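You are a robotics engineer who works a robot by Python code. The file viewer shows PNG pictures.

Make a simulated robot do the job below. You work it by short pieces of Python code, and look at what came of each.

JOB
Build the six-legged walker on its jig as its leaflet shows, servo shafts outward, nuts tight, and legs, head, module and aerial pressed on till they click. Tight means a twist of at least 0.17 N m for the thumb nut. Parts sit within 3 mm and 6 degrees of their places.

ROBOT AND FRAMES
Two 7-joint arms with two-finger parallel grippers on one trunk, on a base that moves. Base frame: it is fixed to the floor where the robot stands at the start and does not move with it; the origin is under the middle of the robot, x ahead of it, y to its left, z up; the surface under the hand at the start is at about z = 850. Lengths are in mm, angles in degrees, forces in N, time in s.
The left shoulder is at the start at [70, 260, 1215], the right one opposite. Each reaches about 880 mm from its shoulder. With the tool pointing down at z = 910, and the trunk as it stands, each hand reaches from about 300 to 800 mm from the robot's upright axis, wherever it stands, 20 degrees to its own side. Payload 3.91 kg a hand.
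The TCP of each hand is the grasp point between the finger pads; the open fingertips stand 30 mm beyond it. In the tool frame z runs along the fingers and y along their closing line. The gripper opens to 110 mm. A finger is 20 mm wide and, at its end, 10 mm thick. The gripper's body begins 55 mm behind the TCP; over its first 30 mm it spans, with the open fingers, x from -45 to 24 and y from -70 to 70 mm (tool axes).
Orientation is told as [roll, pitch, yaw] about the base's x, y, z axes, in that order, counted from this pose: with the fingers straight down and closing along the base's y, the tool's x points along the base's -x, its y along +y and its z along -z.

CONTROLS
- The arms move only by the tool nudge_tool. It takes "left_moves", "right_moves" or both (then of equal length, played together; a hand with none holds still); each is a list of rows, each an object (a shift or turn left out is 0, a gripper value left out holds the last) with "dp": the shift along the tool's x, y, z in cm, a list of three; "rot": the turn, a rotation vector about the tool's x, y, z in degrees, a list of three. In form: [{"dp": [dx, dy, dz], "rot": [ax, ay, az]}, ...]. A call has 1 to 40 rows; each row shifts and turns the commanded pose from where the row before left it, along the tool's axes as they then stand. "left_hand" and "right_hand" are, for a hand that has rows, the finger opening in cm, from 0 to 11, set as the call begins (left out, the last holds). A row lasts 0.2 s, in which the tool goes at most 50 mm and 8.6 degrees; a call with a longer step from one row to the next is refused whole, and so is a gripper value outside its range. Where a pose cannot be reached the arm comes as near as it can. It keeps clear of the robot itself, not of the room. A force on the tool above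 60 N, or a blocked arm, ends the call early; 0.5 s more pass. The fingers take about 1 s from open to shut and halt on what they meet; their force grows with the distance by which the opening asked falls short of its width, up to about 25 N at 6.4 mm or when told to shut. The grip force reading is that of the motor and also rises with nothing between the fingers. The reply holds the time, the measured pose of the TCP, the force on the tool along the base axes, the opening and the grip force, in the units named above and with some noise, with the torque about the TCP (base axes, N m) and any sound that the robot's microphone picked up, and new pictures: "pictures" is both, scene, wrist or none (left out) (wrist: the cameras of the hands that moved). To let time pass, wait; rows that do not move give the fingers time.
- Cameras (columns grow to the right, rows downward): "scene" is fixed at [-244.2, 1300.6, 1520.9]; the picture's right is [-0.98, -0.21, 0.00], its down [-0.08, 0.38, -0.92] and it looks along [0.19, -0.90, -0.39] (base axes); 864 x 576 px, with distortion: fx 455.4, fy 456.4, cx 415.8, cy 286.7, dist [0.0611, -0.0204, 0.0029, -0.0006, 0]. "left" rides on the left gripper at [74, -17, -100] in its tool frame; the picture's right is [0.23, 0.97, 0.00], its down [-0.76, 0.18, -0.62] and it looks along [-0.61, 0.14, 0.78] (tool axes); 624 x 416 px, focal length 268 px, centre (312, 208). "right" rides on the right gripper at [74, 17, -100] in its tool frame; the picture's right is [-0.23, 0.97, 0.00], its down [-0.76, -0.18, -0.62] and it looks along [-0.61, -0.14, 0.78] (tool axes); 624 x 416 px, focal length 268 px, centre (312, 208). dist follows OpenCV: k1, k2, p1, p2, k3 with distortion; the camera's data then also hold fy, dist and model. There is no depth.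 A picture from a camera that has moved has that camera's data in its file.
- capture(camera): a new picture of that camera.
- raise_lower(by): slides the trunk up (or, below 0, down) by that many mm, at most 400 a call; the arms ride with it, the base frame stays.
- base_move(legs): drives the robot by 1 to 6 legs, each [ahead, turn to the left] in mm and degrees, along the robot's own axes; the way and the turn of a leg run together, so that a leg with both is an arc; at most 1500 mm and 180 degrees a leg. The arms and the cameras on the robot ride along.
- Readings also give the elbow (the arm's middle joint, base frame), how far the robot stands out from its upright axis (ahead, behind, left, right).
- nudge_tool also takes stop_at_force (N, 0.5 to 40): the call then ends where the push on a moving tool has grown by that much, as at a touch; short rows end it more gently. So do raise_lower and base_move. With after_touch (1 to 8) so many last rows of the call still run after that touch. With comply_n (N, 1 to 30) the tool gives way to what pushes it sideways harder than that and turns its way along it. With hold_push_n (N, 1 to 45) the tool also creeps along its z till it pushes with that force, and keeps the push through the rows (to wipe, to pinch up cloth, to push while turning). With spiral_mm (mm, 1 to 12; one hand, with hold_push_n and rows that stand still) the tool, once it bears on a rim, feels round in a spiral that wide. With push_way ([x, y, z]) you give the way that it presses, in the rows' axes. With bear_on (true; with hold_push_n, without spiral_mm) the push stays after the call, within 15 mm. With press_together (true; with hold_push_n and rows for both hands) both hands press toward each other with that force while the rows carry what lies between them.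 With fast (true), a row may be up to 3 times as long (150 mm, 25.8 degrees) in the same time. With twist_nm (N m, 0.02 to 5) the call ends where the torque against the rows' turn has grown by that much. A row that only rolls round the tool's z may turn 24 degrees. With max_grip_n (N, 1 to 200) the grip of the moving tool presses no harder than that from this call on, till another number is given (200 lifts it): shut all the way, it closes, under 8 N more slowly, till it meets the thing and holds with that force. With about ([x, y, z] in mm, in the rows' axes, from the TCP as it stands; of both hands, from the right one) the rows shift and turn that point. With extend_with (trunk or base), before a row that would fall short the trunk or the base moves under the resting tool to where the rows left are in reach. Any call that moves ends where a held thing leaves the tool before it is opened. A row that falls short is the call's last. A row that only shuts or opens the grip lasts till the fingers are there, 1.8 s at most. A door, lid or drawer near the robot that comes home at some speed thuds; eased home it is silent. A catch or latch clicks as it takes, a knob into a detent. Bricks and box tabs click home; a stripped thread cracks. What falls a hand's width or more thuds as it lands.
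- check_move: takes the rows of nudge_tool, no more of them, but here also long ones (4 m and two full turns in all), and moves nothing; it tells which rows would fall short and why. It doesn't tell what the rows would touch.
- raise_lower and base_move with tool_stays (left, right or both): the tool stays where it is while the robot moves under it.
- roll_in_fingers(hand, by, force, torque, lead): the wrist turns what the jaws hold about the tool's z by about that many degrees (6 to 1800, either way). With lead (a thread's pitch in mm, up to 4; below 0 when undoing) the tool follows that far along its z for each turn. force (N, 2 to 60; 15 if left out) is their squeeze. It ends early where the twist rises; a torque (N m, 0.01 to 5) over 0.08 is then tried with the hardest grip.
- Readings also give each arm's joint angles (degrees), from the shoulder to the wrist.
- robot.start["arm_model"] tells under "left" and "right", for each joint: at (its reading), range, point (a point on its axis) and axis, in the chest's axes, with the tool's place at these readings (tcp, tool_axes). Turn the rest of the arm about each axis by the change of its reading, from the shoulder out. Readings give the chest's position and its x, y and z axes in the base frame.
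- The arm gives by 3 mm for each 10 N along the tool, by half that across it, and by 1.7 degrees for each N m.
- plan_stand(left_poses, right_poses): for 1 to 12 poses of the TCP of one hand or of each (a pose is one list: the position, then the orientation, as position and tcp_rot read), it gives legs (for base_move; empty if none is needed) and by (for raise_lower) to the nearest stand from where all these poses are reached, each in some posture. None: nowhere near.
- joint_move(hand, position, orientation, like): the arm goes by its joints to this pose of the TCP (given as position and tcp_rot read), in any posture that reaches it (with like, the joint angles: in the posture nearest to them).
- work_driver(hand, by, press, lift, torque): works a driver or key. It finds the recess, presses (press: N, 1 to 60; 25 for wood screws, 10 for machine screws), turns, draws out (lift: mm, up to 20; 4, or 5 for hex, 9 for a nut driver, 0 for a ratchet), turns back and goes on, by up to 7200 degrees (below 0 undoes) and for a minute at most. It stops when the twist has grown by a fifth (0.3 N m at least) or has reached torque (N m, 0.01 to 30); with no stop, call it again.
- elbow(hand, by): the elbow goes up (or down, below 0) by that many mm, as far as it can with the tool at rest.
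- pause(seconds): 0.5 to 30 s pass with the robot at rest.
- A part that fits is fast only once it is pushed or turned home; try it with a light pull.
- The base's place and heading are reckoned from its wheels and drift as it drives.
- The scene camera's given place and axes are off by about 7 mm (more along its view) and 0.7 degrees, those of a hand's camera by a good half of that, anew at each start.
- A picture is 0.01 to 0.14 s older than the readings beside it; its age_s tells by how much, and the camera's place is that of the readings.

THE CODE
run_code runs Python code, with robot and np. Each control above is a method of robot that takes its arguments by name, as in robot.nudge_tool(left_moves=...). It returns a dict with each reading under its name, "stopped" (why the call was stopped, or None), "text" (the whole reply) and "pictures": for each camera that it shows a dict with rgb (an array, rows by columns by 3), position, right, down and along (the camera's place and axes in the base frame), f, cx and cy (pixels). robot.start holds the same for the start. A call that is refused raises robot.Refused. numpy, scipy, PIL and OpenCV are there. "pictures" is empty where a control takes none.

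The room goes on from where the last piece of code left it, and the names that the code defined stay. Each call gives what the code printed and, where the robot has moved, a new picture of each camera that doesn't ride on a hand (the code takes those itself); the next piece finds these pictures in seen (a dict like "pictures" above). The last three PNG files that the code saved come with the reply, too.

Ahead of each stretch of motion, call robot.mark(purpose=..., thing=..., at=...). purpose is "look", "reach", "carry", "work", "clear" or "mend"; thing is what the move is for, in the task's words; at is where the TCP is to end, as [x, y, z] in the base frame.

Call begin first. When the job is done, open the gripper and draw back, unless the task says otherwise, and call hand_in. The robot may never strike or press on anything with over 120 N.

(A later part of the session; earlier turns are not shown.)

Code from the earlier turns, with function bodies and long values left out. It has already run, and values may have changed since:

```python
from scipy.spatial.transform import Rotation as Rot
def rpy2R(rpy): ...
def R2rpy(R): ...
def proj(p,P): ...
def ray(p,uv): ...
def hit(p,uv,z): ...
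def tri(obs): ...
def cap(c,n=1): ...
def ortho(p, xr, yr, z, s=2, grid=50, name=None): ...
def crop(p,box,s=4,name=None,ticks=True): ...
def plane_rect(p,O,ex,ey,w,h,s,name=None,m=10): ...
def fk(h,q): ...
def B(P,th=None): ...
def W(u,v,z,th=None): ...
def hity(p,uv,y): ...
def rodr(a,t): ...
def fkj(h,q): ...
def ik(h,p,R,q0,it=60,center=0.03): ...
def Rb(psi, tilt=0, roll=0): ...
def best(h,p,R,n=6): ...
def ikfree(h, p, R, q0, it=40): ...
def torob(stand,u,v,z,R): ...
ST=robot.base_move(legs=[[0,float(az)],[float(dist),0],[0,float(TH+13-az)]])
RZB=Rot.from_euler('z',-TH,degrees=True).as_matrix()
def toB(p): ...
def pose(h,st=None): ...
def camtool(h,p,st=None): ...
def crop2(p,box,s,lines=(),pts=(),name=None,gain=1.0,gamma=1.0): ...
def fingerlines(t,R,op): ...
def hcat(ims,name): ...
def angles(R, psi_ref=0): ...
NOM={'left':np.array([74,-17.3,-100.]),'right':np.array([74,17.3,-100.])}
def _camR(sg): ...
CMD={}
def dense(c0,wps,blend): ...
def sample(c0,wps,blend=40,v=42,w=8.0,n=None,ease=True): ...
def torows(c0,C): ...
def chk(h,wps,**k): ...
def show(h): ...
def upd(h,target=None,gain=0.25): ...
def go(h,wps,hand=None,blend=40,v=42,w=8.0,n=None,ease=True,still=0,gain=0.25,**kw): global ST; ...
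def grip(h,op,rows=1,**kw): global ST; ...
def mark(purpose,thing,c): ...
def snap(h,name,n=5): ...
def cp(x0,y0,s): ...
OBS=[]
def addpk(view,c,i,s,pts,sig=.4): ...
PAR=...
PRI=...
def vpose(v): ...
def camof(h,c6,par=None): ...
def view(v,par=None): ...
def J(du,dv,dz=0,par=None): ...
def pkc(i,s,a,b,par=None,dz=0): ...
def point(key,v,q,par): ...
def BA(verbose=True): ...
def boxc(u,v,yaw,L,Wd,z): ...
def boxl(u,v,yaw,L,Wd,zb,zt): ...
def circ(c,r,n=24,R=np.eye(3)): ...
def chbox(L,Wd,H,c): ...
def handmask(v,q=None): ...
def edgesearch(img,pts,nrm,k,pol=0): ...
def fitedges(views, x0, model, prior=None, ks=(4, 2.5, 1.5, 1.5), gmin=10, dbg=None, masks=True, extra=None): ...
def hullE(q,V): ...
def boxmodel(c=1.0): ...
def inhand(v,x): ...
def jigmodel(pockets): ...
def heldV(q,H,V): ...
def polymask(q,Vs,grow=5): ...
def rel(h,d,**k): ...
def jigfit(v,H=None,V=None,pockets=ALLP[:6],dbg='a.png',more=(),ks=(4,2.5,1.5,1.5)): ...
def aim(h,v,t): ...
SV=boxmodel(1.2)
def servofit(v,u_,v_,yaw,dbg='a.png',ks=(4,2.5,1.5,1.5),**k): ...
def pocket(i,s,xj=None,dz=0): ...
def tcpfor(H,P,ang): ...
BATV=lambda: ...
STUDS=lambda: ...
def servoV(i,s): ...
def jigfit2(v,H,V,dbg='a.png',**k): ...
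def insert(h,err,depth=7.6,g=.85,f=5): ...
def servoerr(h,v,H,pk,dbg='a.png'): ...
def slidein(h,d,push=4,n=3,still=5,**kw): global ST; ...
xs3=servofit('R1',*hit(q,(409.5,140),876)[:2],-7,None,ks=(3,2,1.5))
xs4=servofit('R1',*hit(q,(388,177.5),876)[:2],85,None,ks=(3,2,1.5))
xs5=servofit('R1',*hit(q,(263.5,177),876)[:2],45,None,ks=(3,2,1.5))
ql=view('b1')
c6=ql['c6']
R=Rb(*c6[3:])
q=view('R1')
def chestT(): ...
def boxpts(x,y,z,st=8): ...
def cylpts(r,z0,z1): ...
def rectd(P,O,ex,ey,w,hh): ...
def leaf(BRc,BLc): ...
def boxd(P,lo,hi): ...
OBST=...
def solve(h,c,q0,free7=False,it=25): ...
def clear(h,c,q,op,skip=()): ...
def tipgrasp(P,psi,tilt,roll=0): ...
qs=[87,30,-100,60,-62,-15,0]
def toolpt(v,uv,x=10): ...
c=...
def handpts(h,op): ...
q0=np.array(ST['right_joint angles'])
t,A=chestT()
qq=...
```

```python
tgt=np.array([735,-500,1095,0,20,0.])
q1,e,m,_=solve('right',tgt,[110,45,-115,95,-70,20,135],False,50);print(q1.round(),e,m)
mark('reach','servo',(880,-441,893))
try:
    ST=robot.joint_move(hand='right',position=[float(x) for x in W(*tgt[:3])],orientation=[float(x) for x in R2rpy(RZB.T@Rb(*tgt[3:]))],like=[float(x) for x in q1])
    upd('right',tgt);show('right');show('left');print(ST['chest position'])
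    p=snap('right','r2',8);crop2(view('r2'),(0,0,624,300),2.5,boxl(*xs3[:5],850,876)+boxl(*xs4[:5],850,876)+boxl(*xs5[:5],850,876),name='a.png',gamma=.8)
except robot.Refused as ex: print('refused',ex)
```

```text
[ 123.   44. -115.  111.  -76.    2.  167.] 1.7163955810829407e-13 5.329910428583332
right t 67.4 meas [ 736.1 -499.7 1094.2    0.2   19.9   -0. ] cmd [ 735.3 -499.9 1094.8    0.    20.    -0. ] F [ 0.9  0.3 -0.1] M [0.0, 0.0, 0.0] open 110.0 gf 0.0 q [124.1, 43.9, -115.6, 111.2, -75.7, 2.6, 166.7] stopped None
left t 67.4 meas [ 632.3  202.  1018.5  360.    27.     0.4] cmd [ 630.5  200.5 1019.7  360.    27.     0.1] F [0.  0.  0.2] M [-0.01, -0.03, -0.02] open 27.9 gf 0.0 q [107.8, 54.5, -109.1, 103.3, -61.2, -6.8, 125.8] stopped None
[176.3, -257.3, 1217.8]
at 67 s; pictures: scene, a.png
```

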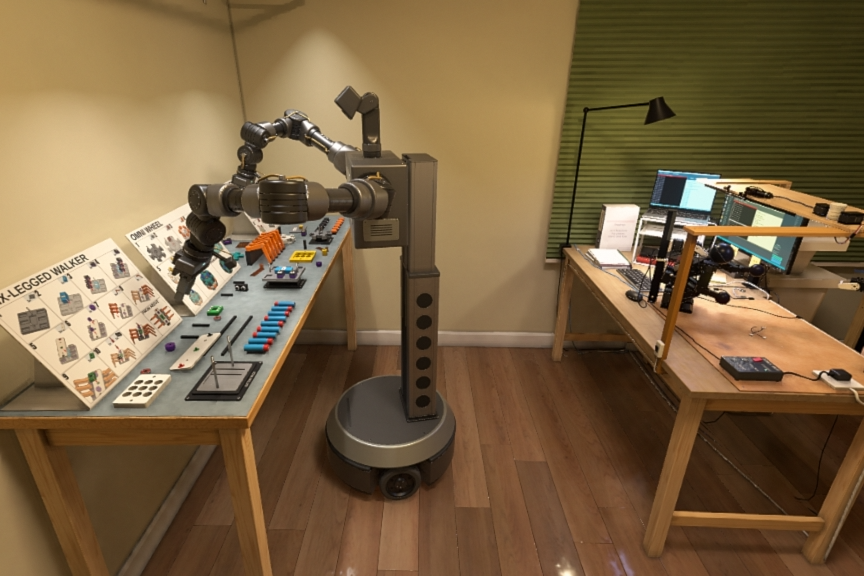

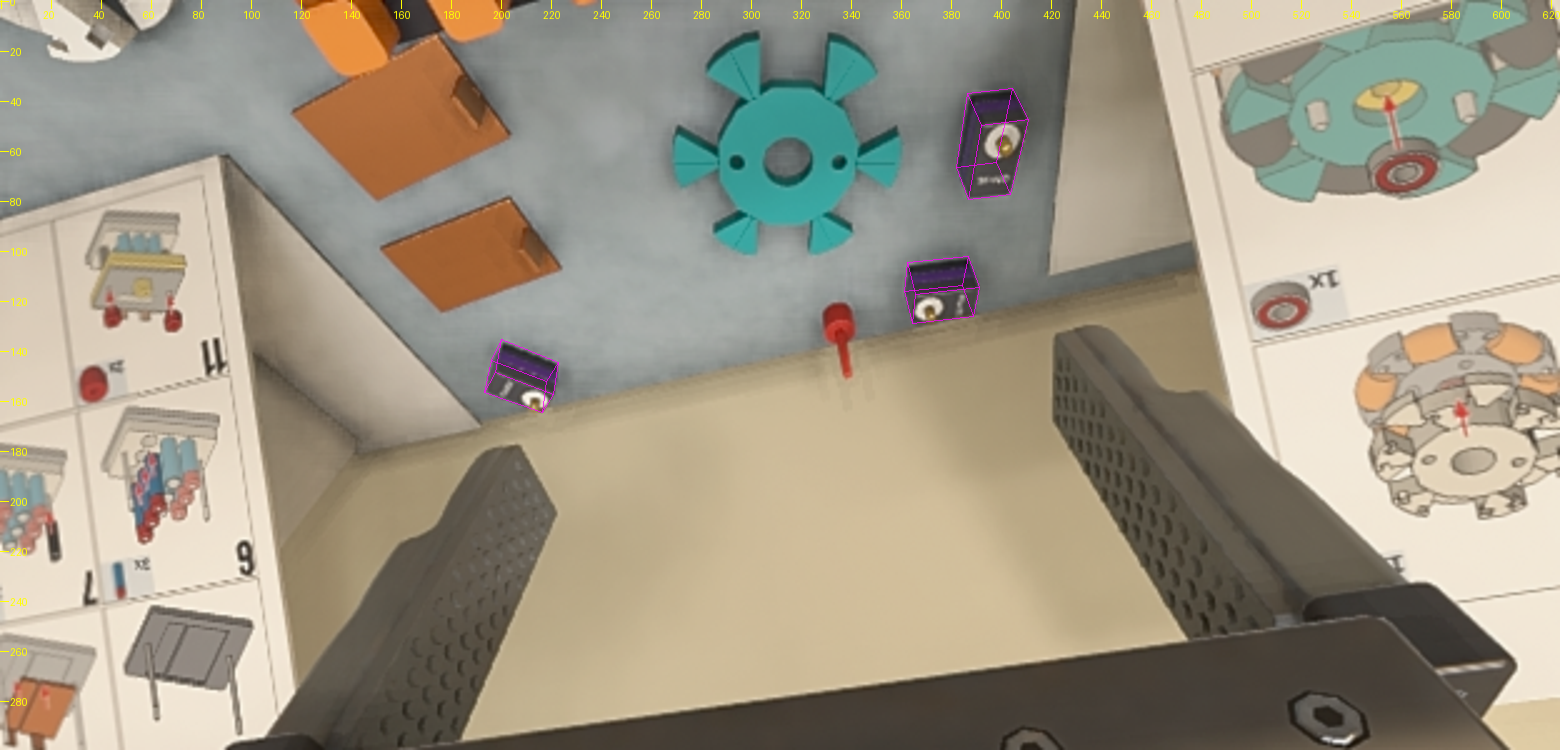

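```python
q=view('r2')
Lo=leaf(np.array([724.8,-369.3,850]),np.array([711,49,850.]));Lb=leaf(np.array([750,-1175,850.]),np.array([748.6,-732.8,850.]))
ed=[list(np.linspace(Lo[0],Lo[0]+Lo[2]*315,20)),list(np.linspace(Lb[0]+Lb[1]*Lb[3],Lb[0]+Lb[1]*Lb[3]+Lb[2]*315,20))]
crop2(q,(280,10,480,165),8,ed,name='a.png',gamma=.8)
crop2(q,(70,20,240,185),8,ed,name='b.png',gamma=.8)
crop2(q,(0,0,624,300),2.5,ed,name='c.png',gamma=.8)
```

```text
at 67 s; pictures: a.png, b.png, c.png
```

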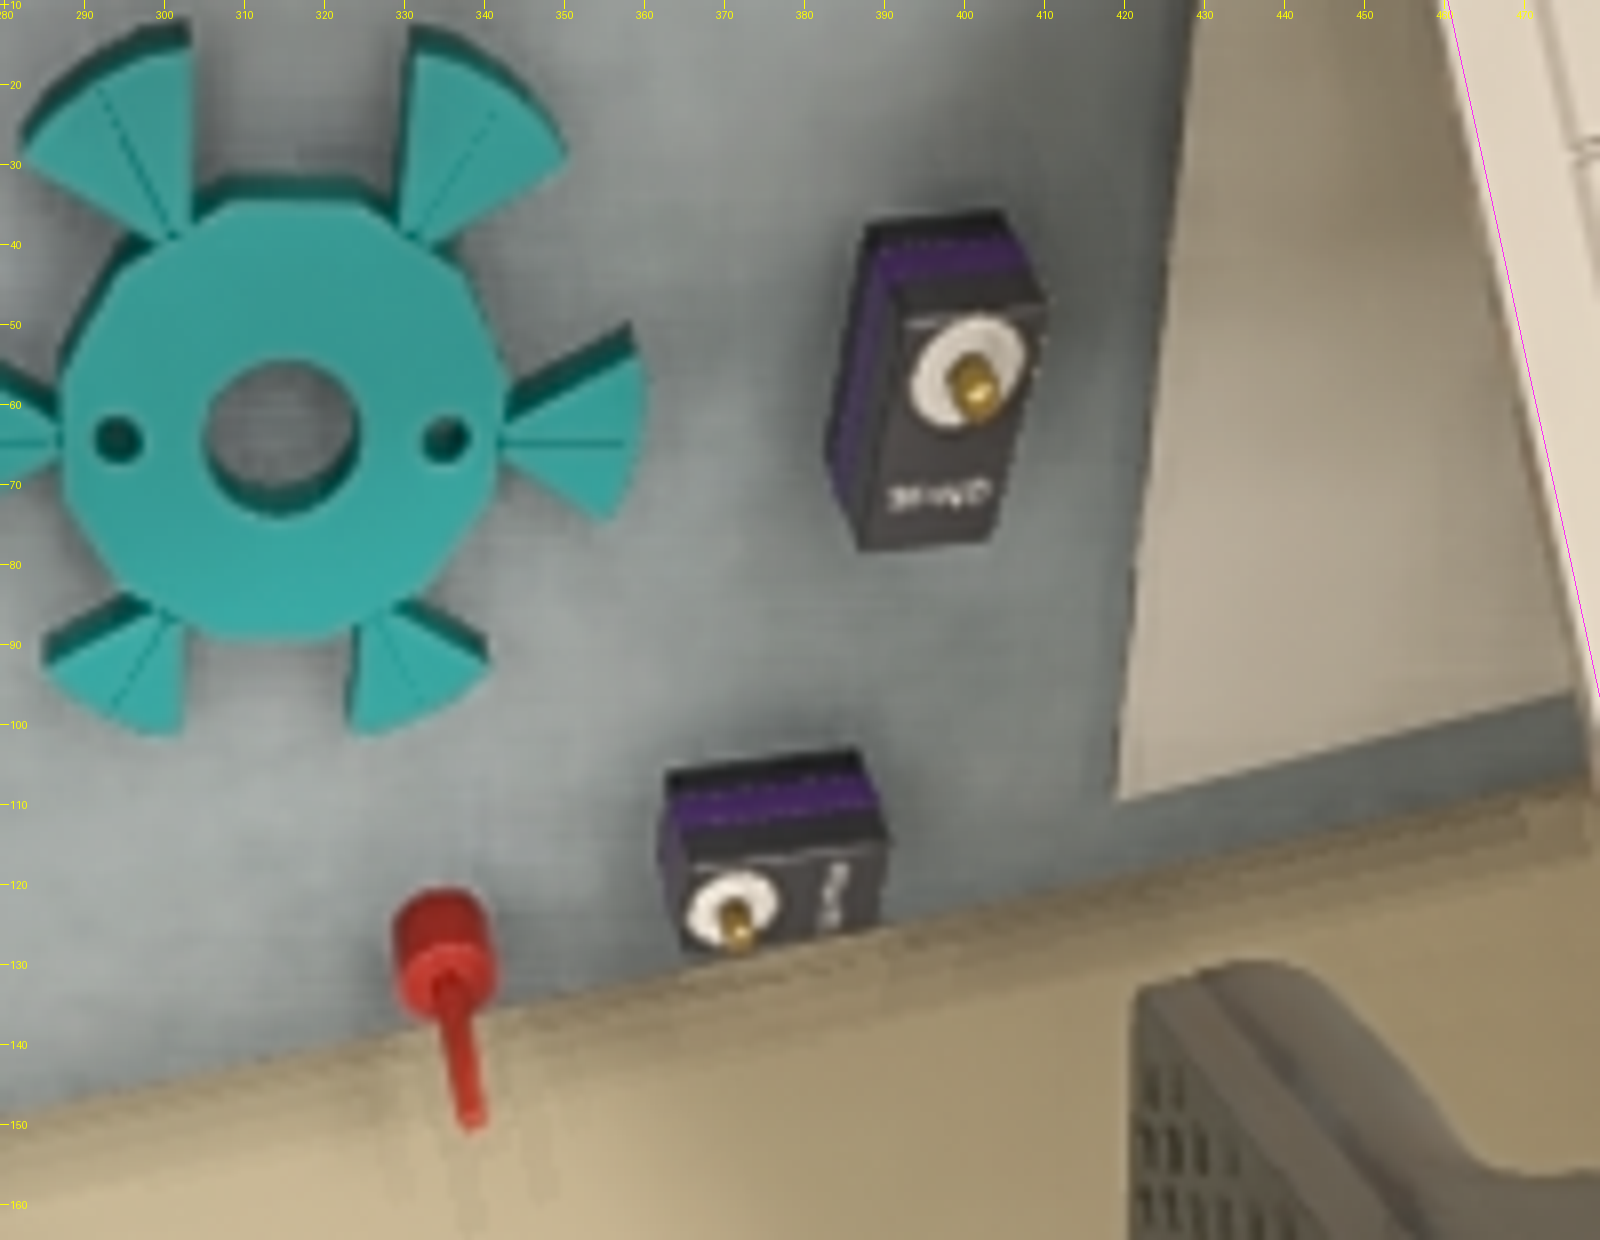

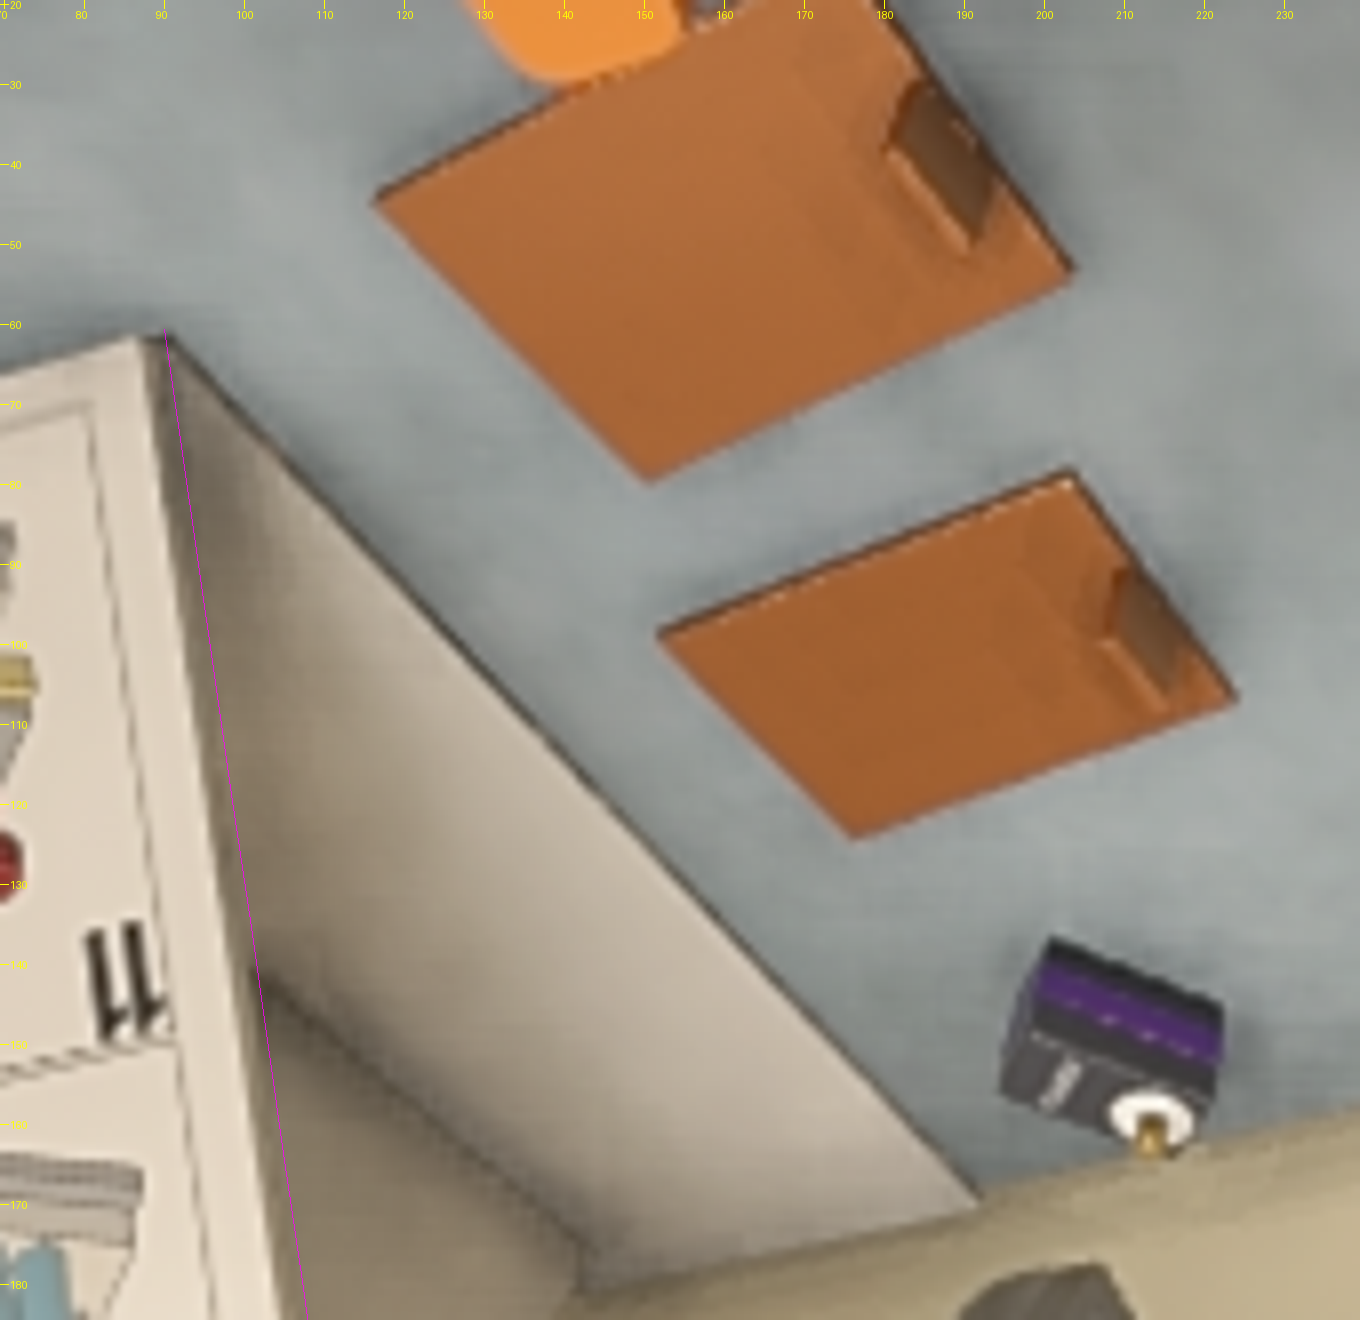

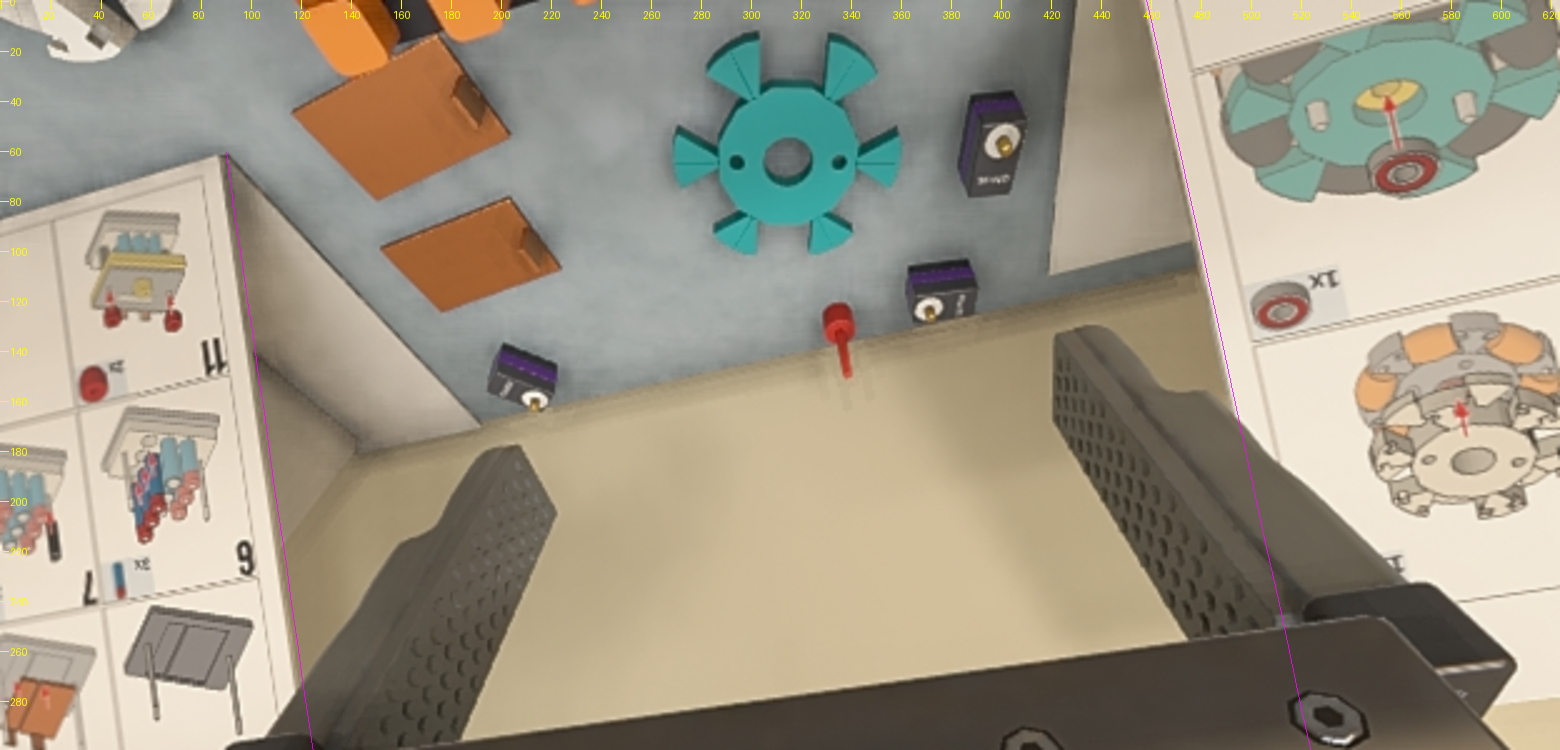

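```python
CAML0=PAR['camleft'].copy();JIG0=PAR['jig'].copy();PK0=PAR['pk'].copy()
c=cp(240,105,8)
for k,xy in dict(h1=(849,189),h2=(1049,237),s3=(1375,255),s4=(1163,583),s5=(218,608),aertop=(969,683),c2a=(86,364),c2b=(400,328),c1a=(93,96),c1b=(432,41),ofoot=(1413,584)).items():OBS.append(('R1',('pt',k),c(*xy),.4))
c=cp(280,10,8)
for k,xy in dict(h1=(118,440),h2=(446,439),s3=(968,370),s4=(732,909),aertop=(473,1122),ofoot=(1115,803)).items():OBS.append(('r2',('pt',k),c(*xy),.4))
c=cp(70,20,8)
for k,xy in dict(s5=(1152,1120),c2a=(854,842),c2b=(1241,700),c1a=(650,487),c1b=(1079,271)).items():OBS.append(('r2',('pt',k),c(*xy),.4))
BA(False)
for k in['s1','s2','s3','s4','s5']:PRI['p_'+k]=(np.r_[PAR['p_'+k][:2],876.2],np.array([200,200,.3]))
PRI['pk']=(PK0.copy(),np.ones(6)*.15)
BA(False)
for k in PAR:
    if not k.startswith('v_'):print(k,np.round(PAR[k],2).tolist())
PAR['camleft']=CAML0.copy();PAR['jig']=JIG0.copy();PAR['pk']=PK0.copy()
f=lambda x:fitedges(['R1','r2'],[*x[:3],33.7,19.7,26,850],SV,[10,10,10,.2,.2,.05,.01],ks=(3,2,1.5))
xs3,xs4,xs5=f(xs3),f(xs4),f(xs5)
q=view('r2');print(hit(q,(330,138.5),850),hit(q,(430,117),850),hit(q,(220,162.5),850))
```

```text
rms 0.47 []
rms 0.48 []
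camleft [-3.91, -0.65, -0.82, 0.11, 0.11, 0.11]
camright [-1.26, -0.61, 5.68, -0.08, -0.02, -0.21]
fg [28.88, 9.76, 0.9]
jig [502.27, -222.38, 897.05, 0.22]
pk [17.56, 10.49, 40.05, 44.97, 30.58, 15.58]
p_screwF [540.14, -222.16, 896.86]
p_studF [552.23, -222.15, 931.24]
p_s1 [506.03, -23.78, 876.2]
p_s2 [642.51, -84.3, 876.2]
p_blabel [578.93, -32.13, 872.78]
p_h1 [804.88, -517.75, 857.18]
p_h2 [815.78, -471.97, 858.94]
p_s3 [813.74, -403.13, 876.2]
p_s4 [898.29, -436.67, 876.2]
p_s5 [902.53, -669.69, 876.21]
p_aertop [912.0, -485.74, 898.77]
p_c2a [847.98, -697.99, 852.44]
p_c2b [839.81, -621.92, 851.65]
p_c1a [783.78, -686.46, 851.28]
p_c1b [771.97, -610.7, 850.31]
p_ofoot [912.38, -366.4, 855.62]
fit [823.07, -404.68, -9.24, 33.77, 19.68, 26.0, 850.0] n 104 med 0.09
fit [899.35, -427.54, 80.9, 33.67, 19.55, 26.0, 850.0] n 84 med 0.11
fit [895.75, -675.33, 41.04, 33.57, 19.61, 25.99, 850.0] n 81 med 0.17
[ 935.9 -495.9  850. ] [ 935.5 -346.2  850. ] [ 937.1 -680.8  850. ]
at 67 s; pictures: none, as the robot has not moved
```

```python
OBST['wall']=lambda P:935.5-P[:,0]
OBST['omni']=lambda P,L=leaf(np.array([724.8,-370.5,850]),np.array([711,49,850.])):rectd(P,*L)-1.5
OBST['aer']=lambda P:np.minimum(np.hypot(np.maximum(np.hypot(P[:,0]-912,P[:,1]+485.7)-8.5,0),np.maximum(P[:,2]-872,0)),np.hypot(np.maximum(np.hypot(P[:,0]-912,P[:,1]+485.7)-3,0),np.maximum(P[:,2]-901,0)))
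def pathclear(h,wps,op,skip=('table',),c0=None,q0=None,verbose=False,lim=30,**k):
    c0=CMD[h] if c0 is None else np.array(c0,float);C=sample(c0,wps,**{**k,'v':14,'w':6,'ease':False});q=np.array(ST[h+'_joint angles'] if q0 is None else q0,float);worst={};mm=99;ee=0
    for i,c in enumerate(C):
        q,e,m,_=solve(h,c,q,False,14);mm=min(mm,m);ee=max(ee,e)
        for o,v in clear(h,c,q,op,skip).items():
            if o not in worst or v[0]<worst[o][0]:worst[o]=(*v,i)
        if verbose and i%3==0:print(i,c.round(),q.round(),round(e))
    print('n',len(C),'err %.1f margin %.0f'%(ee,mm),'qend',q.round(),{o:v for o,v in worst.items() if v[0]<lim});return q
Rz=lambda a:Rot.from_euler('z',a,degrees=True).as_matrix()
G4=tipgrasp(np.array([899.3,-427.5,865])+Rz(-9.1)@[-4,-15,0],-9.1,23);print(G4)
def back(c,d,lat=(0,0,0)):
    o=np.array(c,float).copy();o[:3]+=-Rb(*c[3:])[:,2]*d+np.array(lat);return o
pre4=back(G4,38,(0,-3,0))
wp=[back(G4,95,(0,-25,0)),pre4]
qq_=pathclear('right',wp,72);pathclear('right',[G4],72,c0=pre4,q0=qq_)
chk('right',wp+[G4],blend=[40,5])
```

```text
[ 881.4 -439.8  892.6   -9.1   23.     0. ]
n 16 err 0.0 margin 6 qend [ 87.  29. -92.  69. -74. -21. 149.] {'omni': (7.6, 'body', 15), 'aer': (28.1, 'fing', 15)}
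n 3 err 0.0 margin 11 qend [ 80.  27. -83.  60. -72. -27. 139.] {'wall': (25.8, 'fing', 2), 'omni': (5.9, 'j6', 2), 'aer': (8.0, 'fing', 2)}
9 every row is in reach
at 67 s; pictures: scene
```

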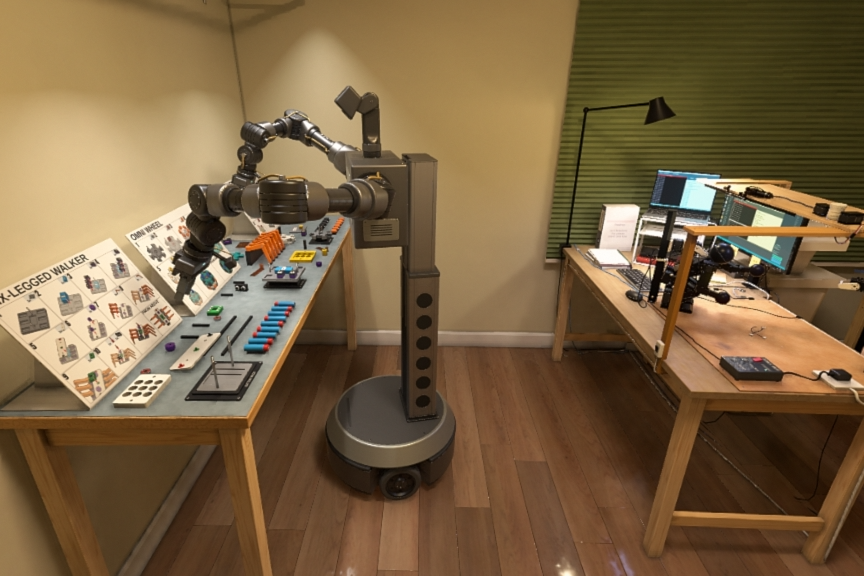

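```python
G4=tipgrasp(np.array([899.3,-427.5,865])+Rz(-9.1)@[-4,-18.5,0],-9.1,23)
pre4=back(G4,42,(0,-4,0))
wp=[back(G4,100,(0,-25,0)),pre4]
qq_=pathclear('right',wp,78);pathclear('right',[G4],78,c0=pre4,q0=qq_)
mark('reach','servo',G4)
go('right',wp,hand=78,blend=40,v=32,still=1)
snap('right','s4a');xs4=servofit('s4a',*xs4[:3],'a.png');q=view('s4a')
print(clear('right',q['c6'],ST['right_joint angles'],78))
crop2(q,(150,20,624,290),3.2,[circ((912,-485.7,850),8),circ((912,-485.7,870),8)]+ed,name='b.png',gamma=.7)
```

```text
n 16 err 0.0 margin 6 qend [ 87.  30. -93.  70. -74. -21. 149.] {'omni': (12.1, 'body', 15)}
n 3 err 0.0 margin 11 qend [ 80.  27. -84.  61. -72. -27. 139.] {'wall': (25.9, 'fing', 2), 'omni': (9.3, 'j6', 2), 'aer': (8.2, 'fing', 2)}
right t 69.9 meas [ 865.6 -445.1  930.7   -9.3   23.    -0. ] cmd [ 864.9 -444.8  931.1   -9.1   23.     0. ] F [-0.2 -0.2  0.1] M [-0.01, 0.02, 0.0] open 77.9 gf 0.1 q [97.1, 27.4, -115.4, 73.6, -62.0, -9.2, 158.4] stopped None
    ["right joints allow a turn about the tool's z of: [20.0, -340.0]"]
fit [898.83, -427.22, 83.02, 33.61, 20.16, 26.01, 850.0] n 96 med 0.08
{'wall': (41.8, 'fing'), 'omni': (12.3, 'body'), 'batl': (232.6, 'body'), 'walkl': (454.9, 'j6'), 'rack': (41.9, 'cam'), 'aer': (30.3, 'fing'), 'table': (49.4, 'fing')}
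at 70 s; pictures: scene, a.png, b.png
```

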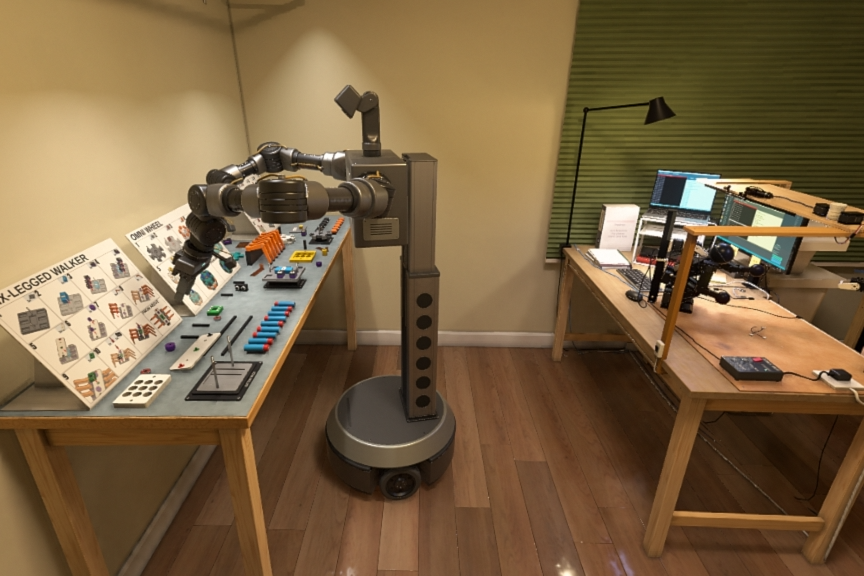

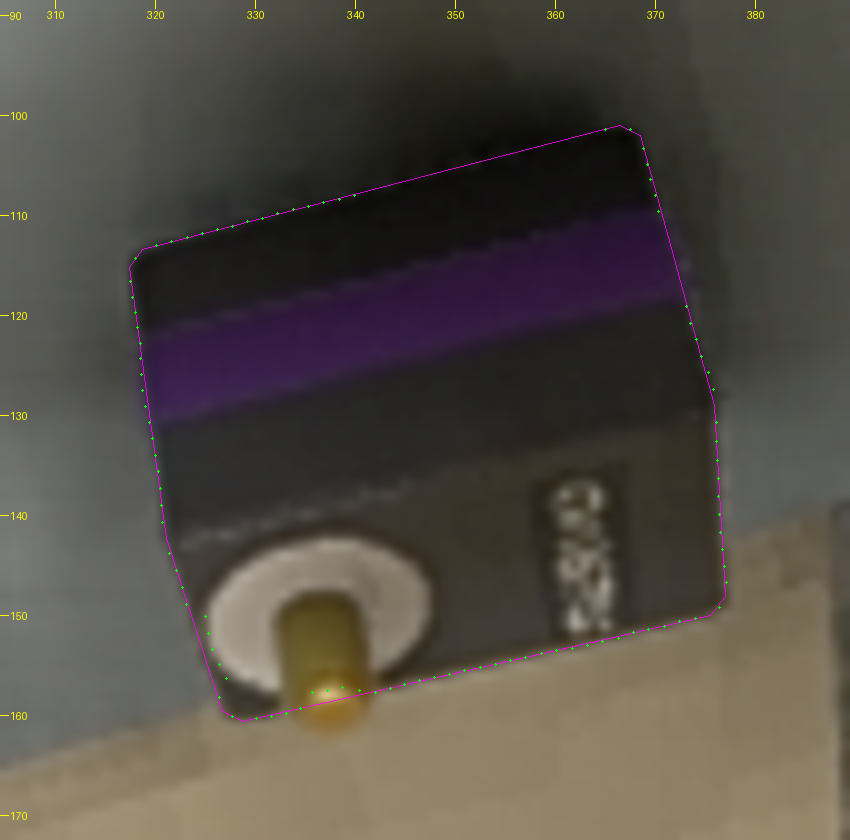

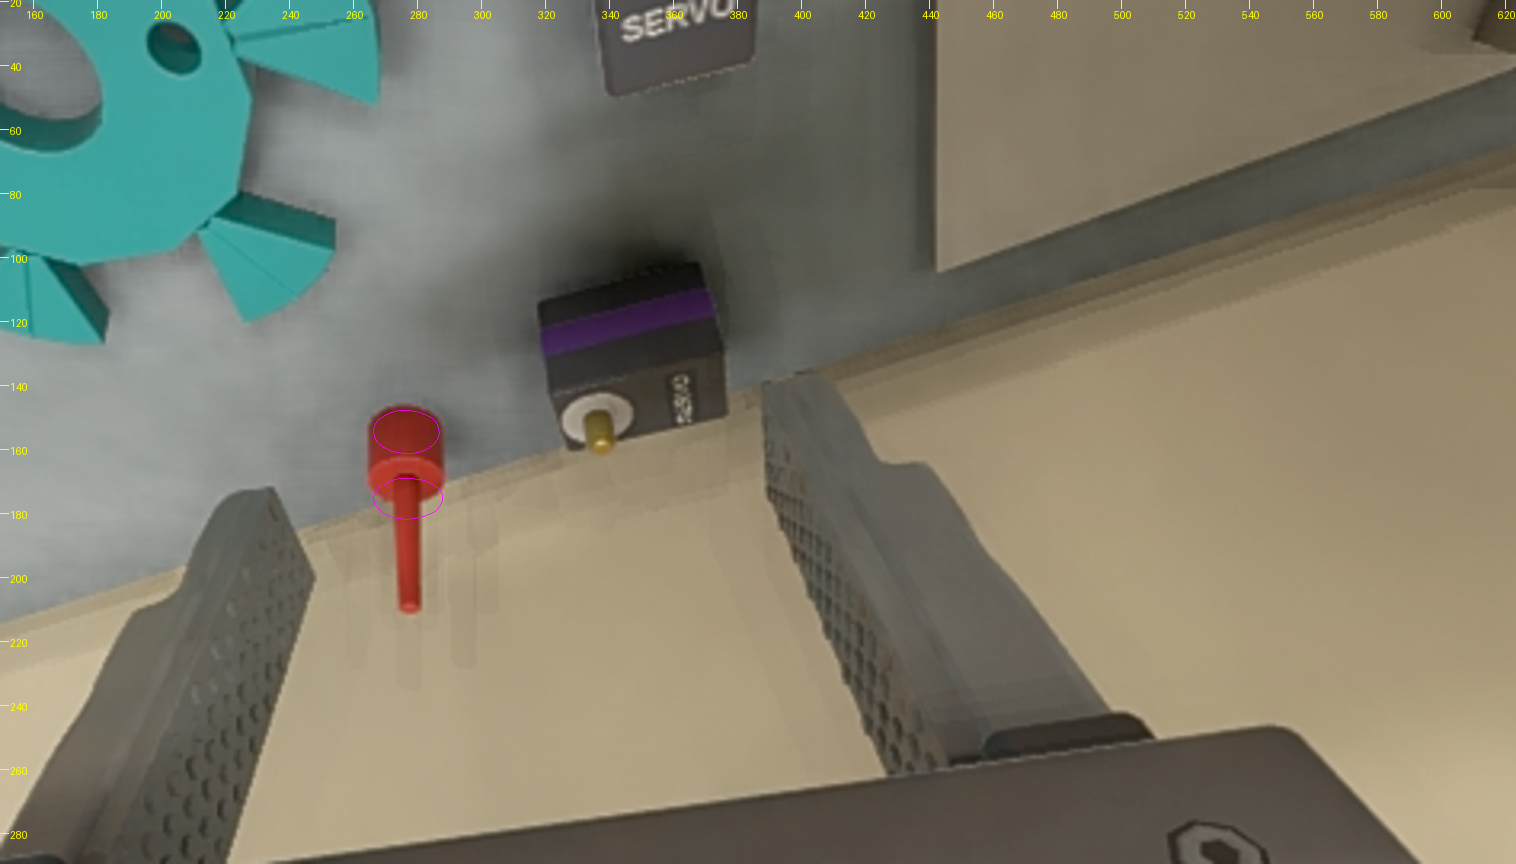

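```python
G4=tipgrasp(np.array([898.8,-427.3,865])+Rz(-7)@[-4,-18.5,0],-7.2,23)
t=aim('right','s4a',G4)
go('right',[back(t,22),t],blend=10,v=20,stop_at_force=4)
snap('right','s4b');q=view('s4b');xs4=servofit('s4b',*xs4[:3],'a.png');H=inhand('s4b',xs4)
print(clear('right',q['c6'],ST['right_joint angles'],78))
crop2(q,(150,60,500,290),4.3,[circ((912,-485.7,850),9),circ((912,-485.7,866),9)]+ed,name='b.png',gamma=.6)
```

```text
right t 71.9 meas [ 881.1 -444.1  893.    -7.4   22.8    0.1] cmd [ 880.9 -443.6  892.9   -7.2   23.     0. ] F [-1.2  0.3 -0.7] M [0.02, -0.0, -0.01] open 77.9 gf 0.0 q [92.6, 25.2, -116.1, 66.1, -57.3, -8.3, 152.6] stopped None
    ["right joints allow a turn about the tool's z of: [40.0, -340.0]"]
fit [898.67, -427.9, 83.12, 33.73, 20.22, 26.0, 850.0] n 111 med 0.09
in hand [2.1, 18.34, 45.47] dyaw 90.44
{'wall': (27.6, 'fing'), 'omni': (13.2, 'j6'), 'batl': (235.5, 'body'), 'walkl': (449.7, 'j6'), 'rack': (30.9, 'cam'), 'aer': (7.1, 'fing'), 'table': (11.1, 'fing')}
at 72 s; pictures: scene, a.png, b.png
```

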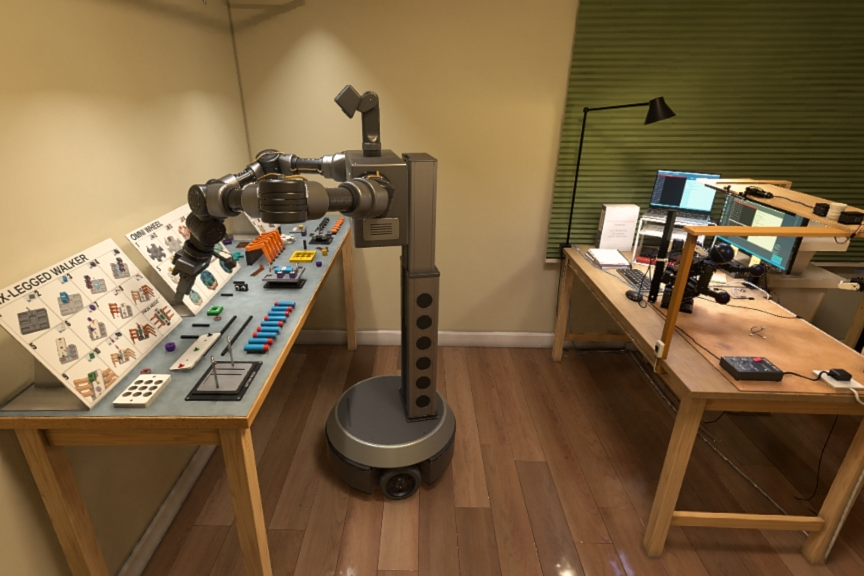

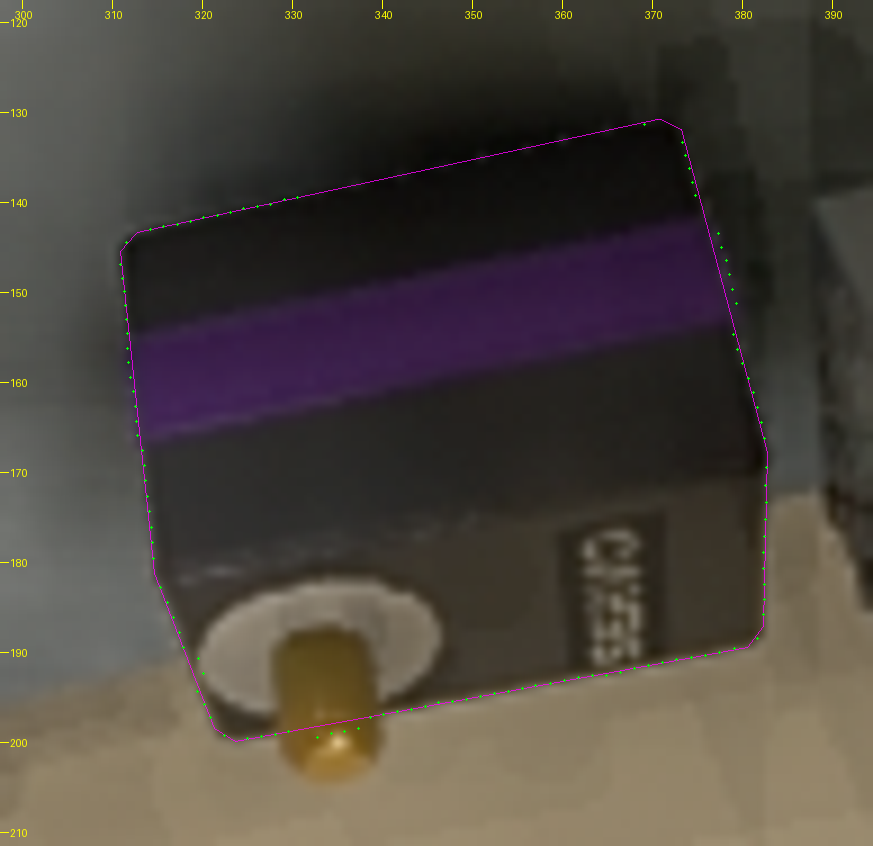

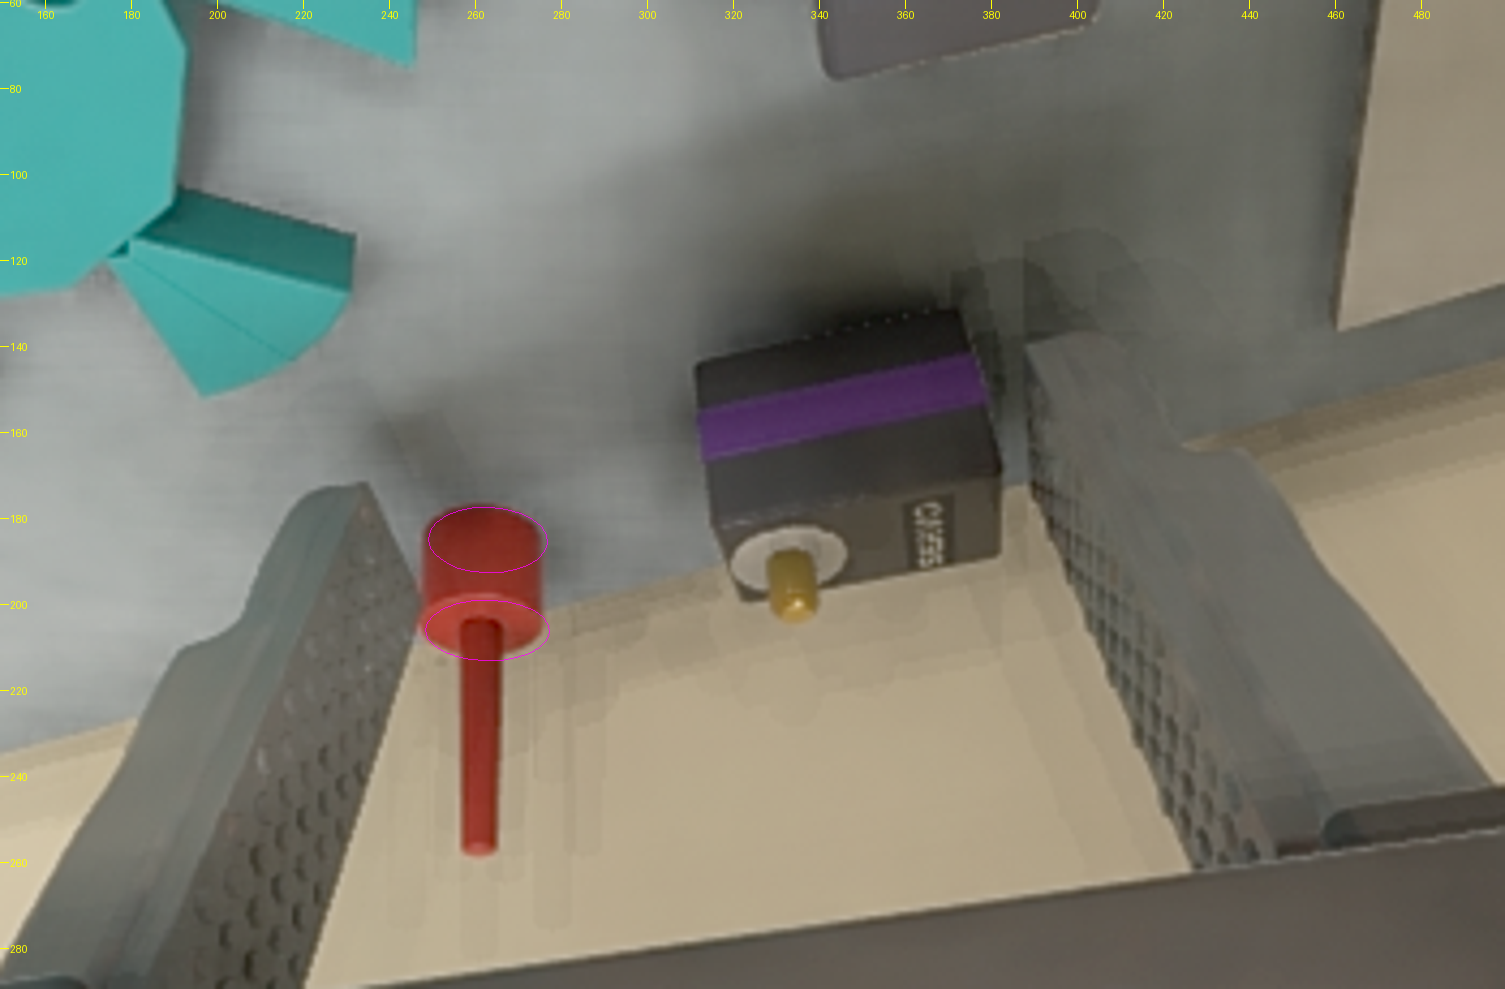

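```python
grip('right',0)
snap('right','s4c');q=view('s4c');c6=q['c6'];P=c6[:3]+Rb(*c6[3:])@[H[0][0],0,H[0][2]]
xs=servofit('s4c',P[0],P[1],c6[3]+90,'a.png',gmin=6);HS=inhand('s4c',xs)
crop2(q,(150,60,500,290),4.3,[circ((912,-485.7,850),9),circ((912,-485.7,866),9)]+boxl(*xs[:5],850,876),name='b.png',gamma=.6)
```

```text
right t 72.9 meas [ 881.6 -444.4  893.    -7.2   22.8    0. ] cmd [ 880.9 -443.6  892.9   -7.2   23.     0. ] F [ 0.1 -0.3  0.6] M [-0.05, -0.02, -0.02] open 33.1 gf 25.1 q [92.5, 25.3, -116.0, 65.9, -57.2, -8.3, 152.2] stopped None
    ["right joints allow a turn about the tool's z of: [40.0, -340.0]"]
fit [897.47, -446.34, 82.97, 33.77, 20.49, 26.01, 850.0] n 84 med 0.06
in hand [1.73, -0.25, 46.15] dyaw 90.15
at 73 s; pictures: scene, a.png, b.png
```

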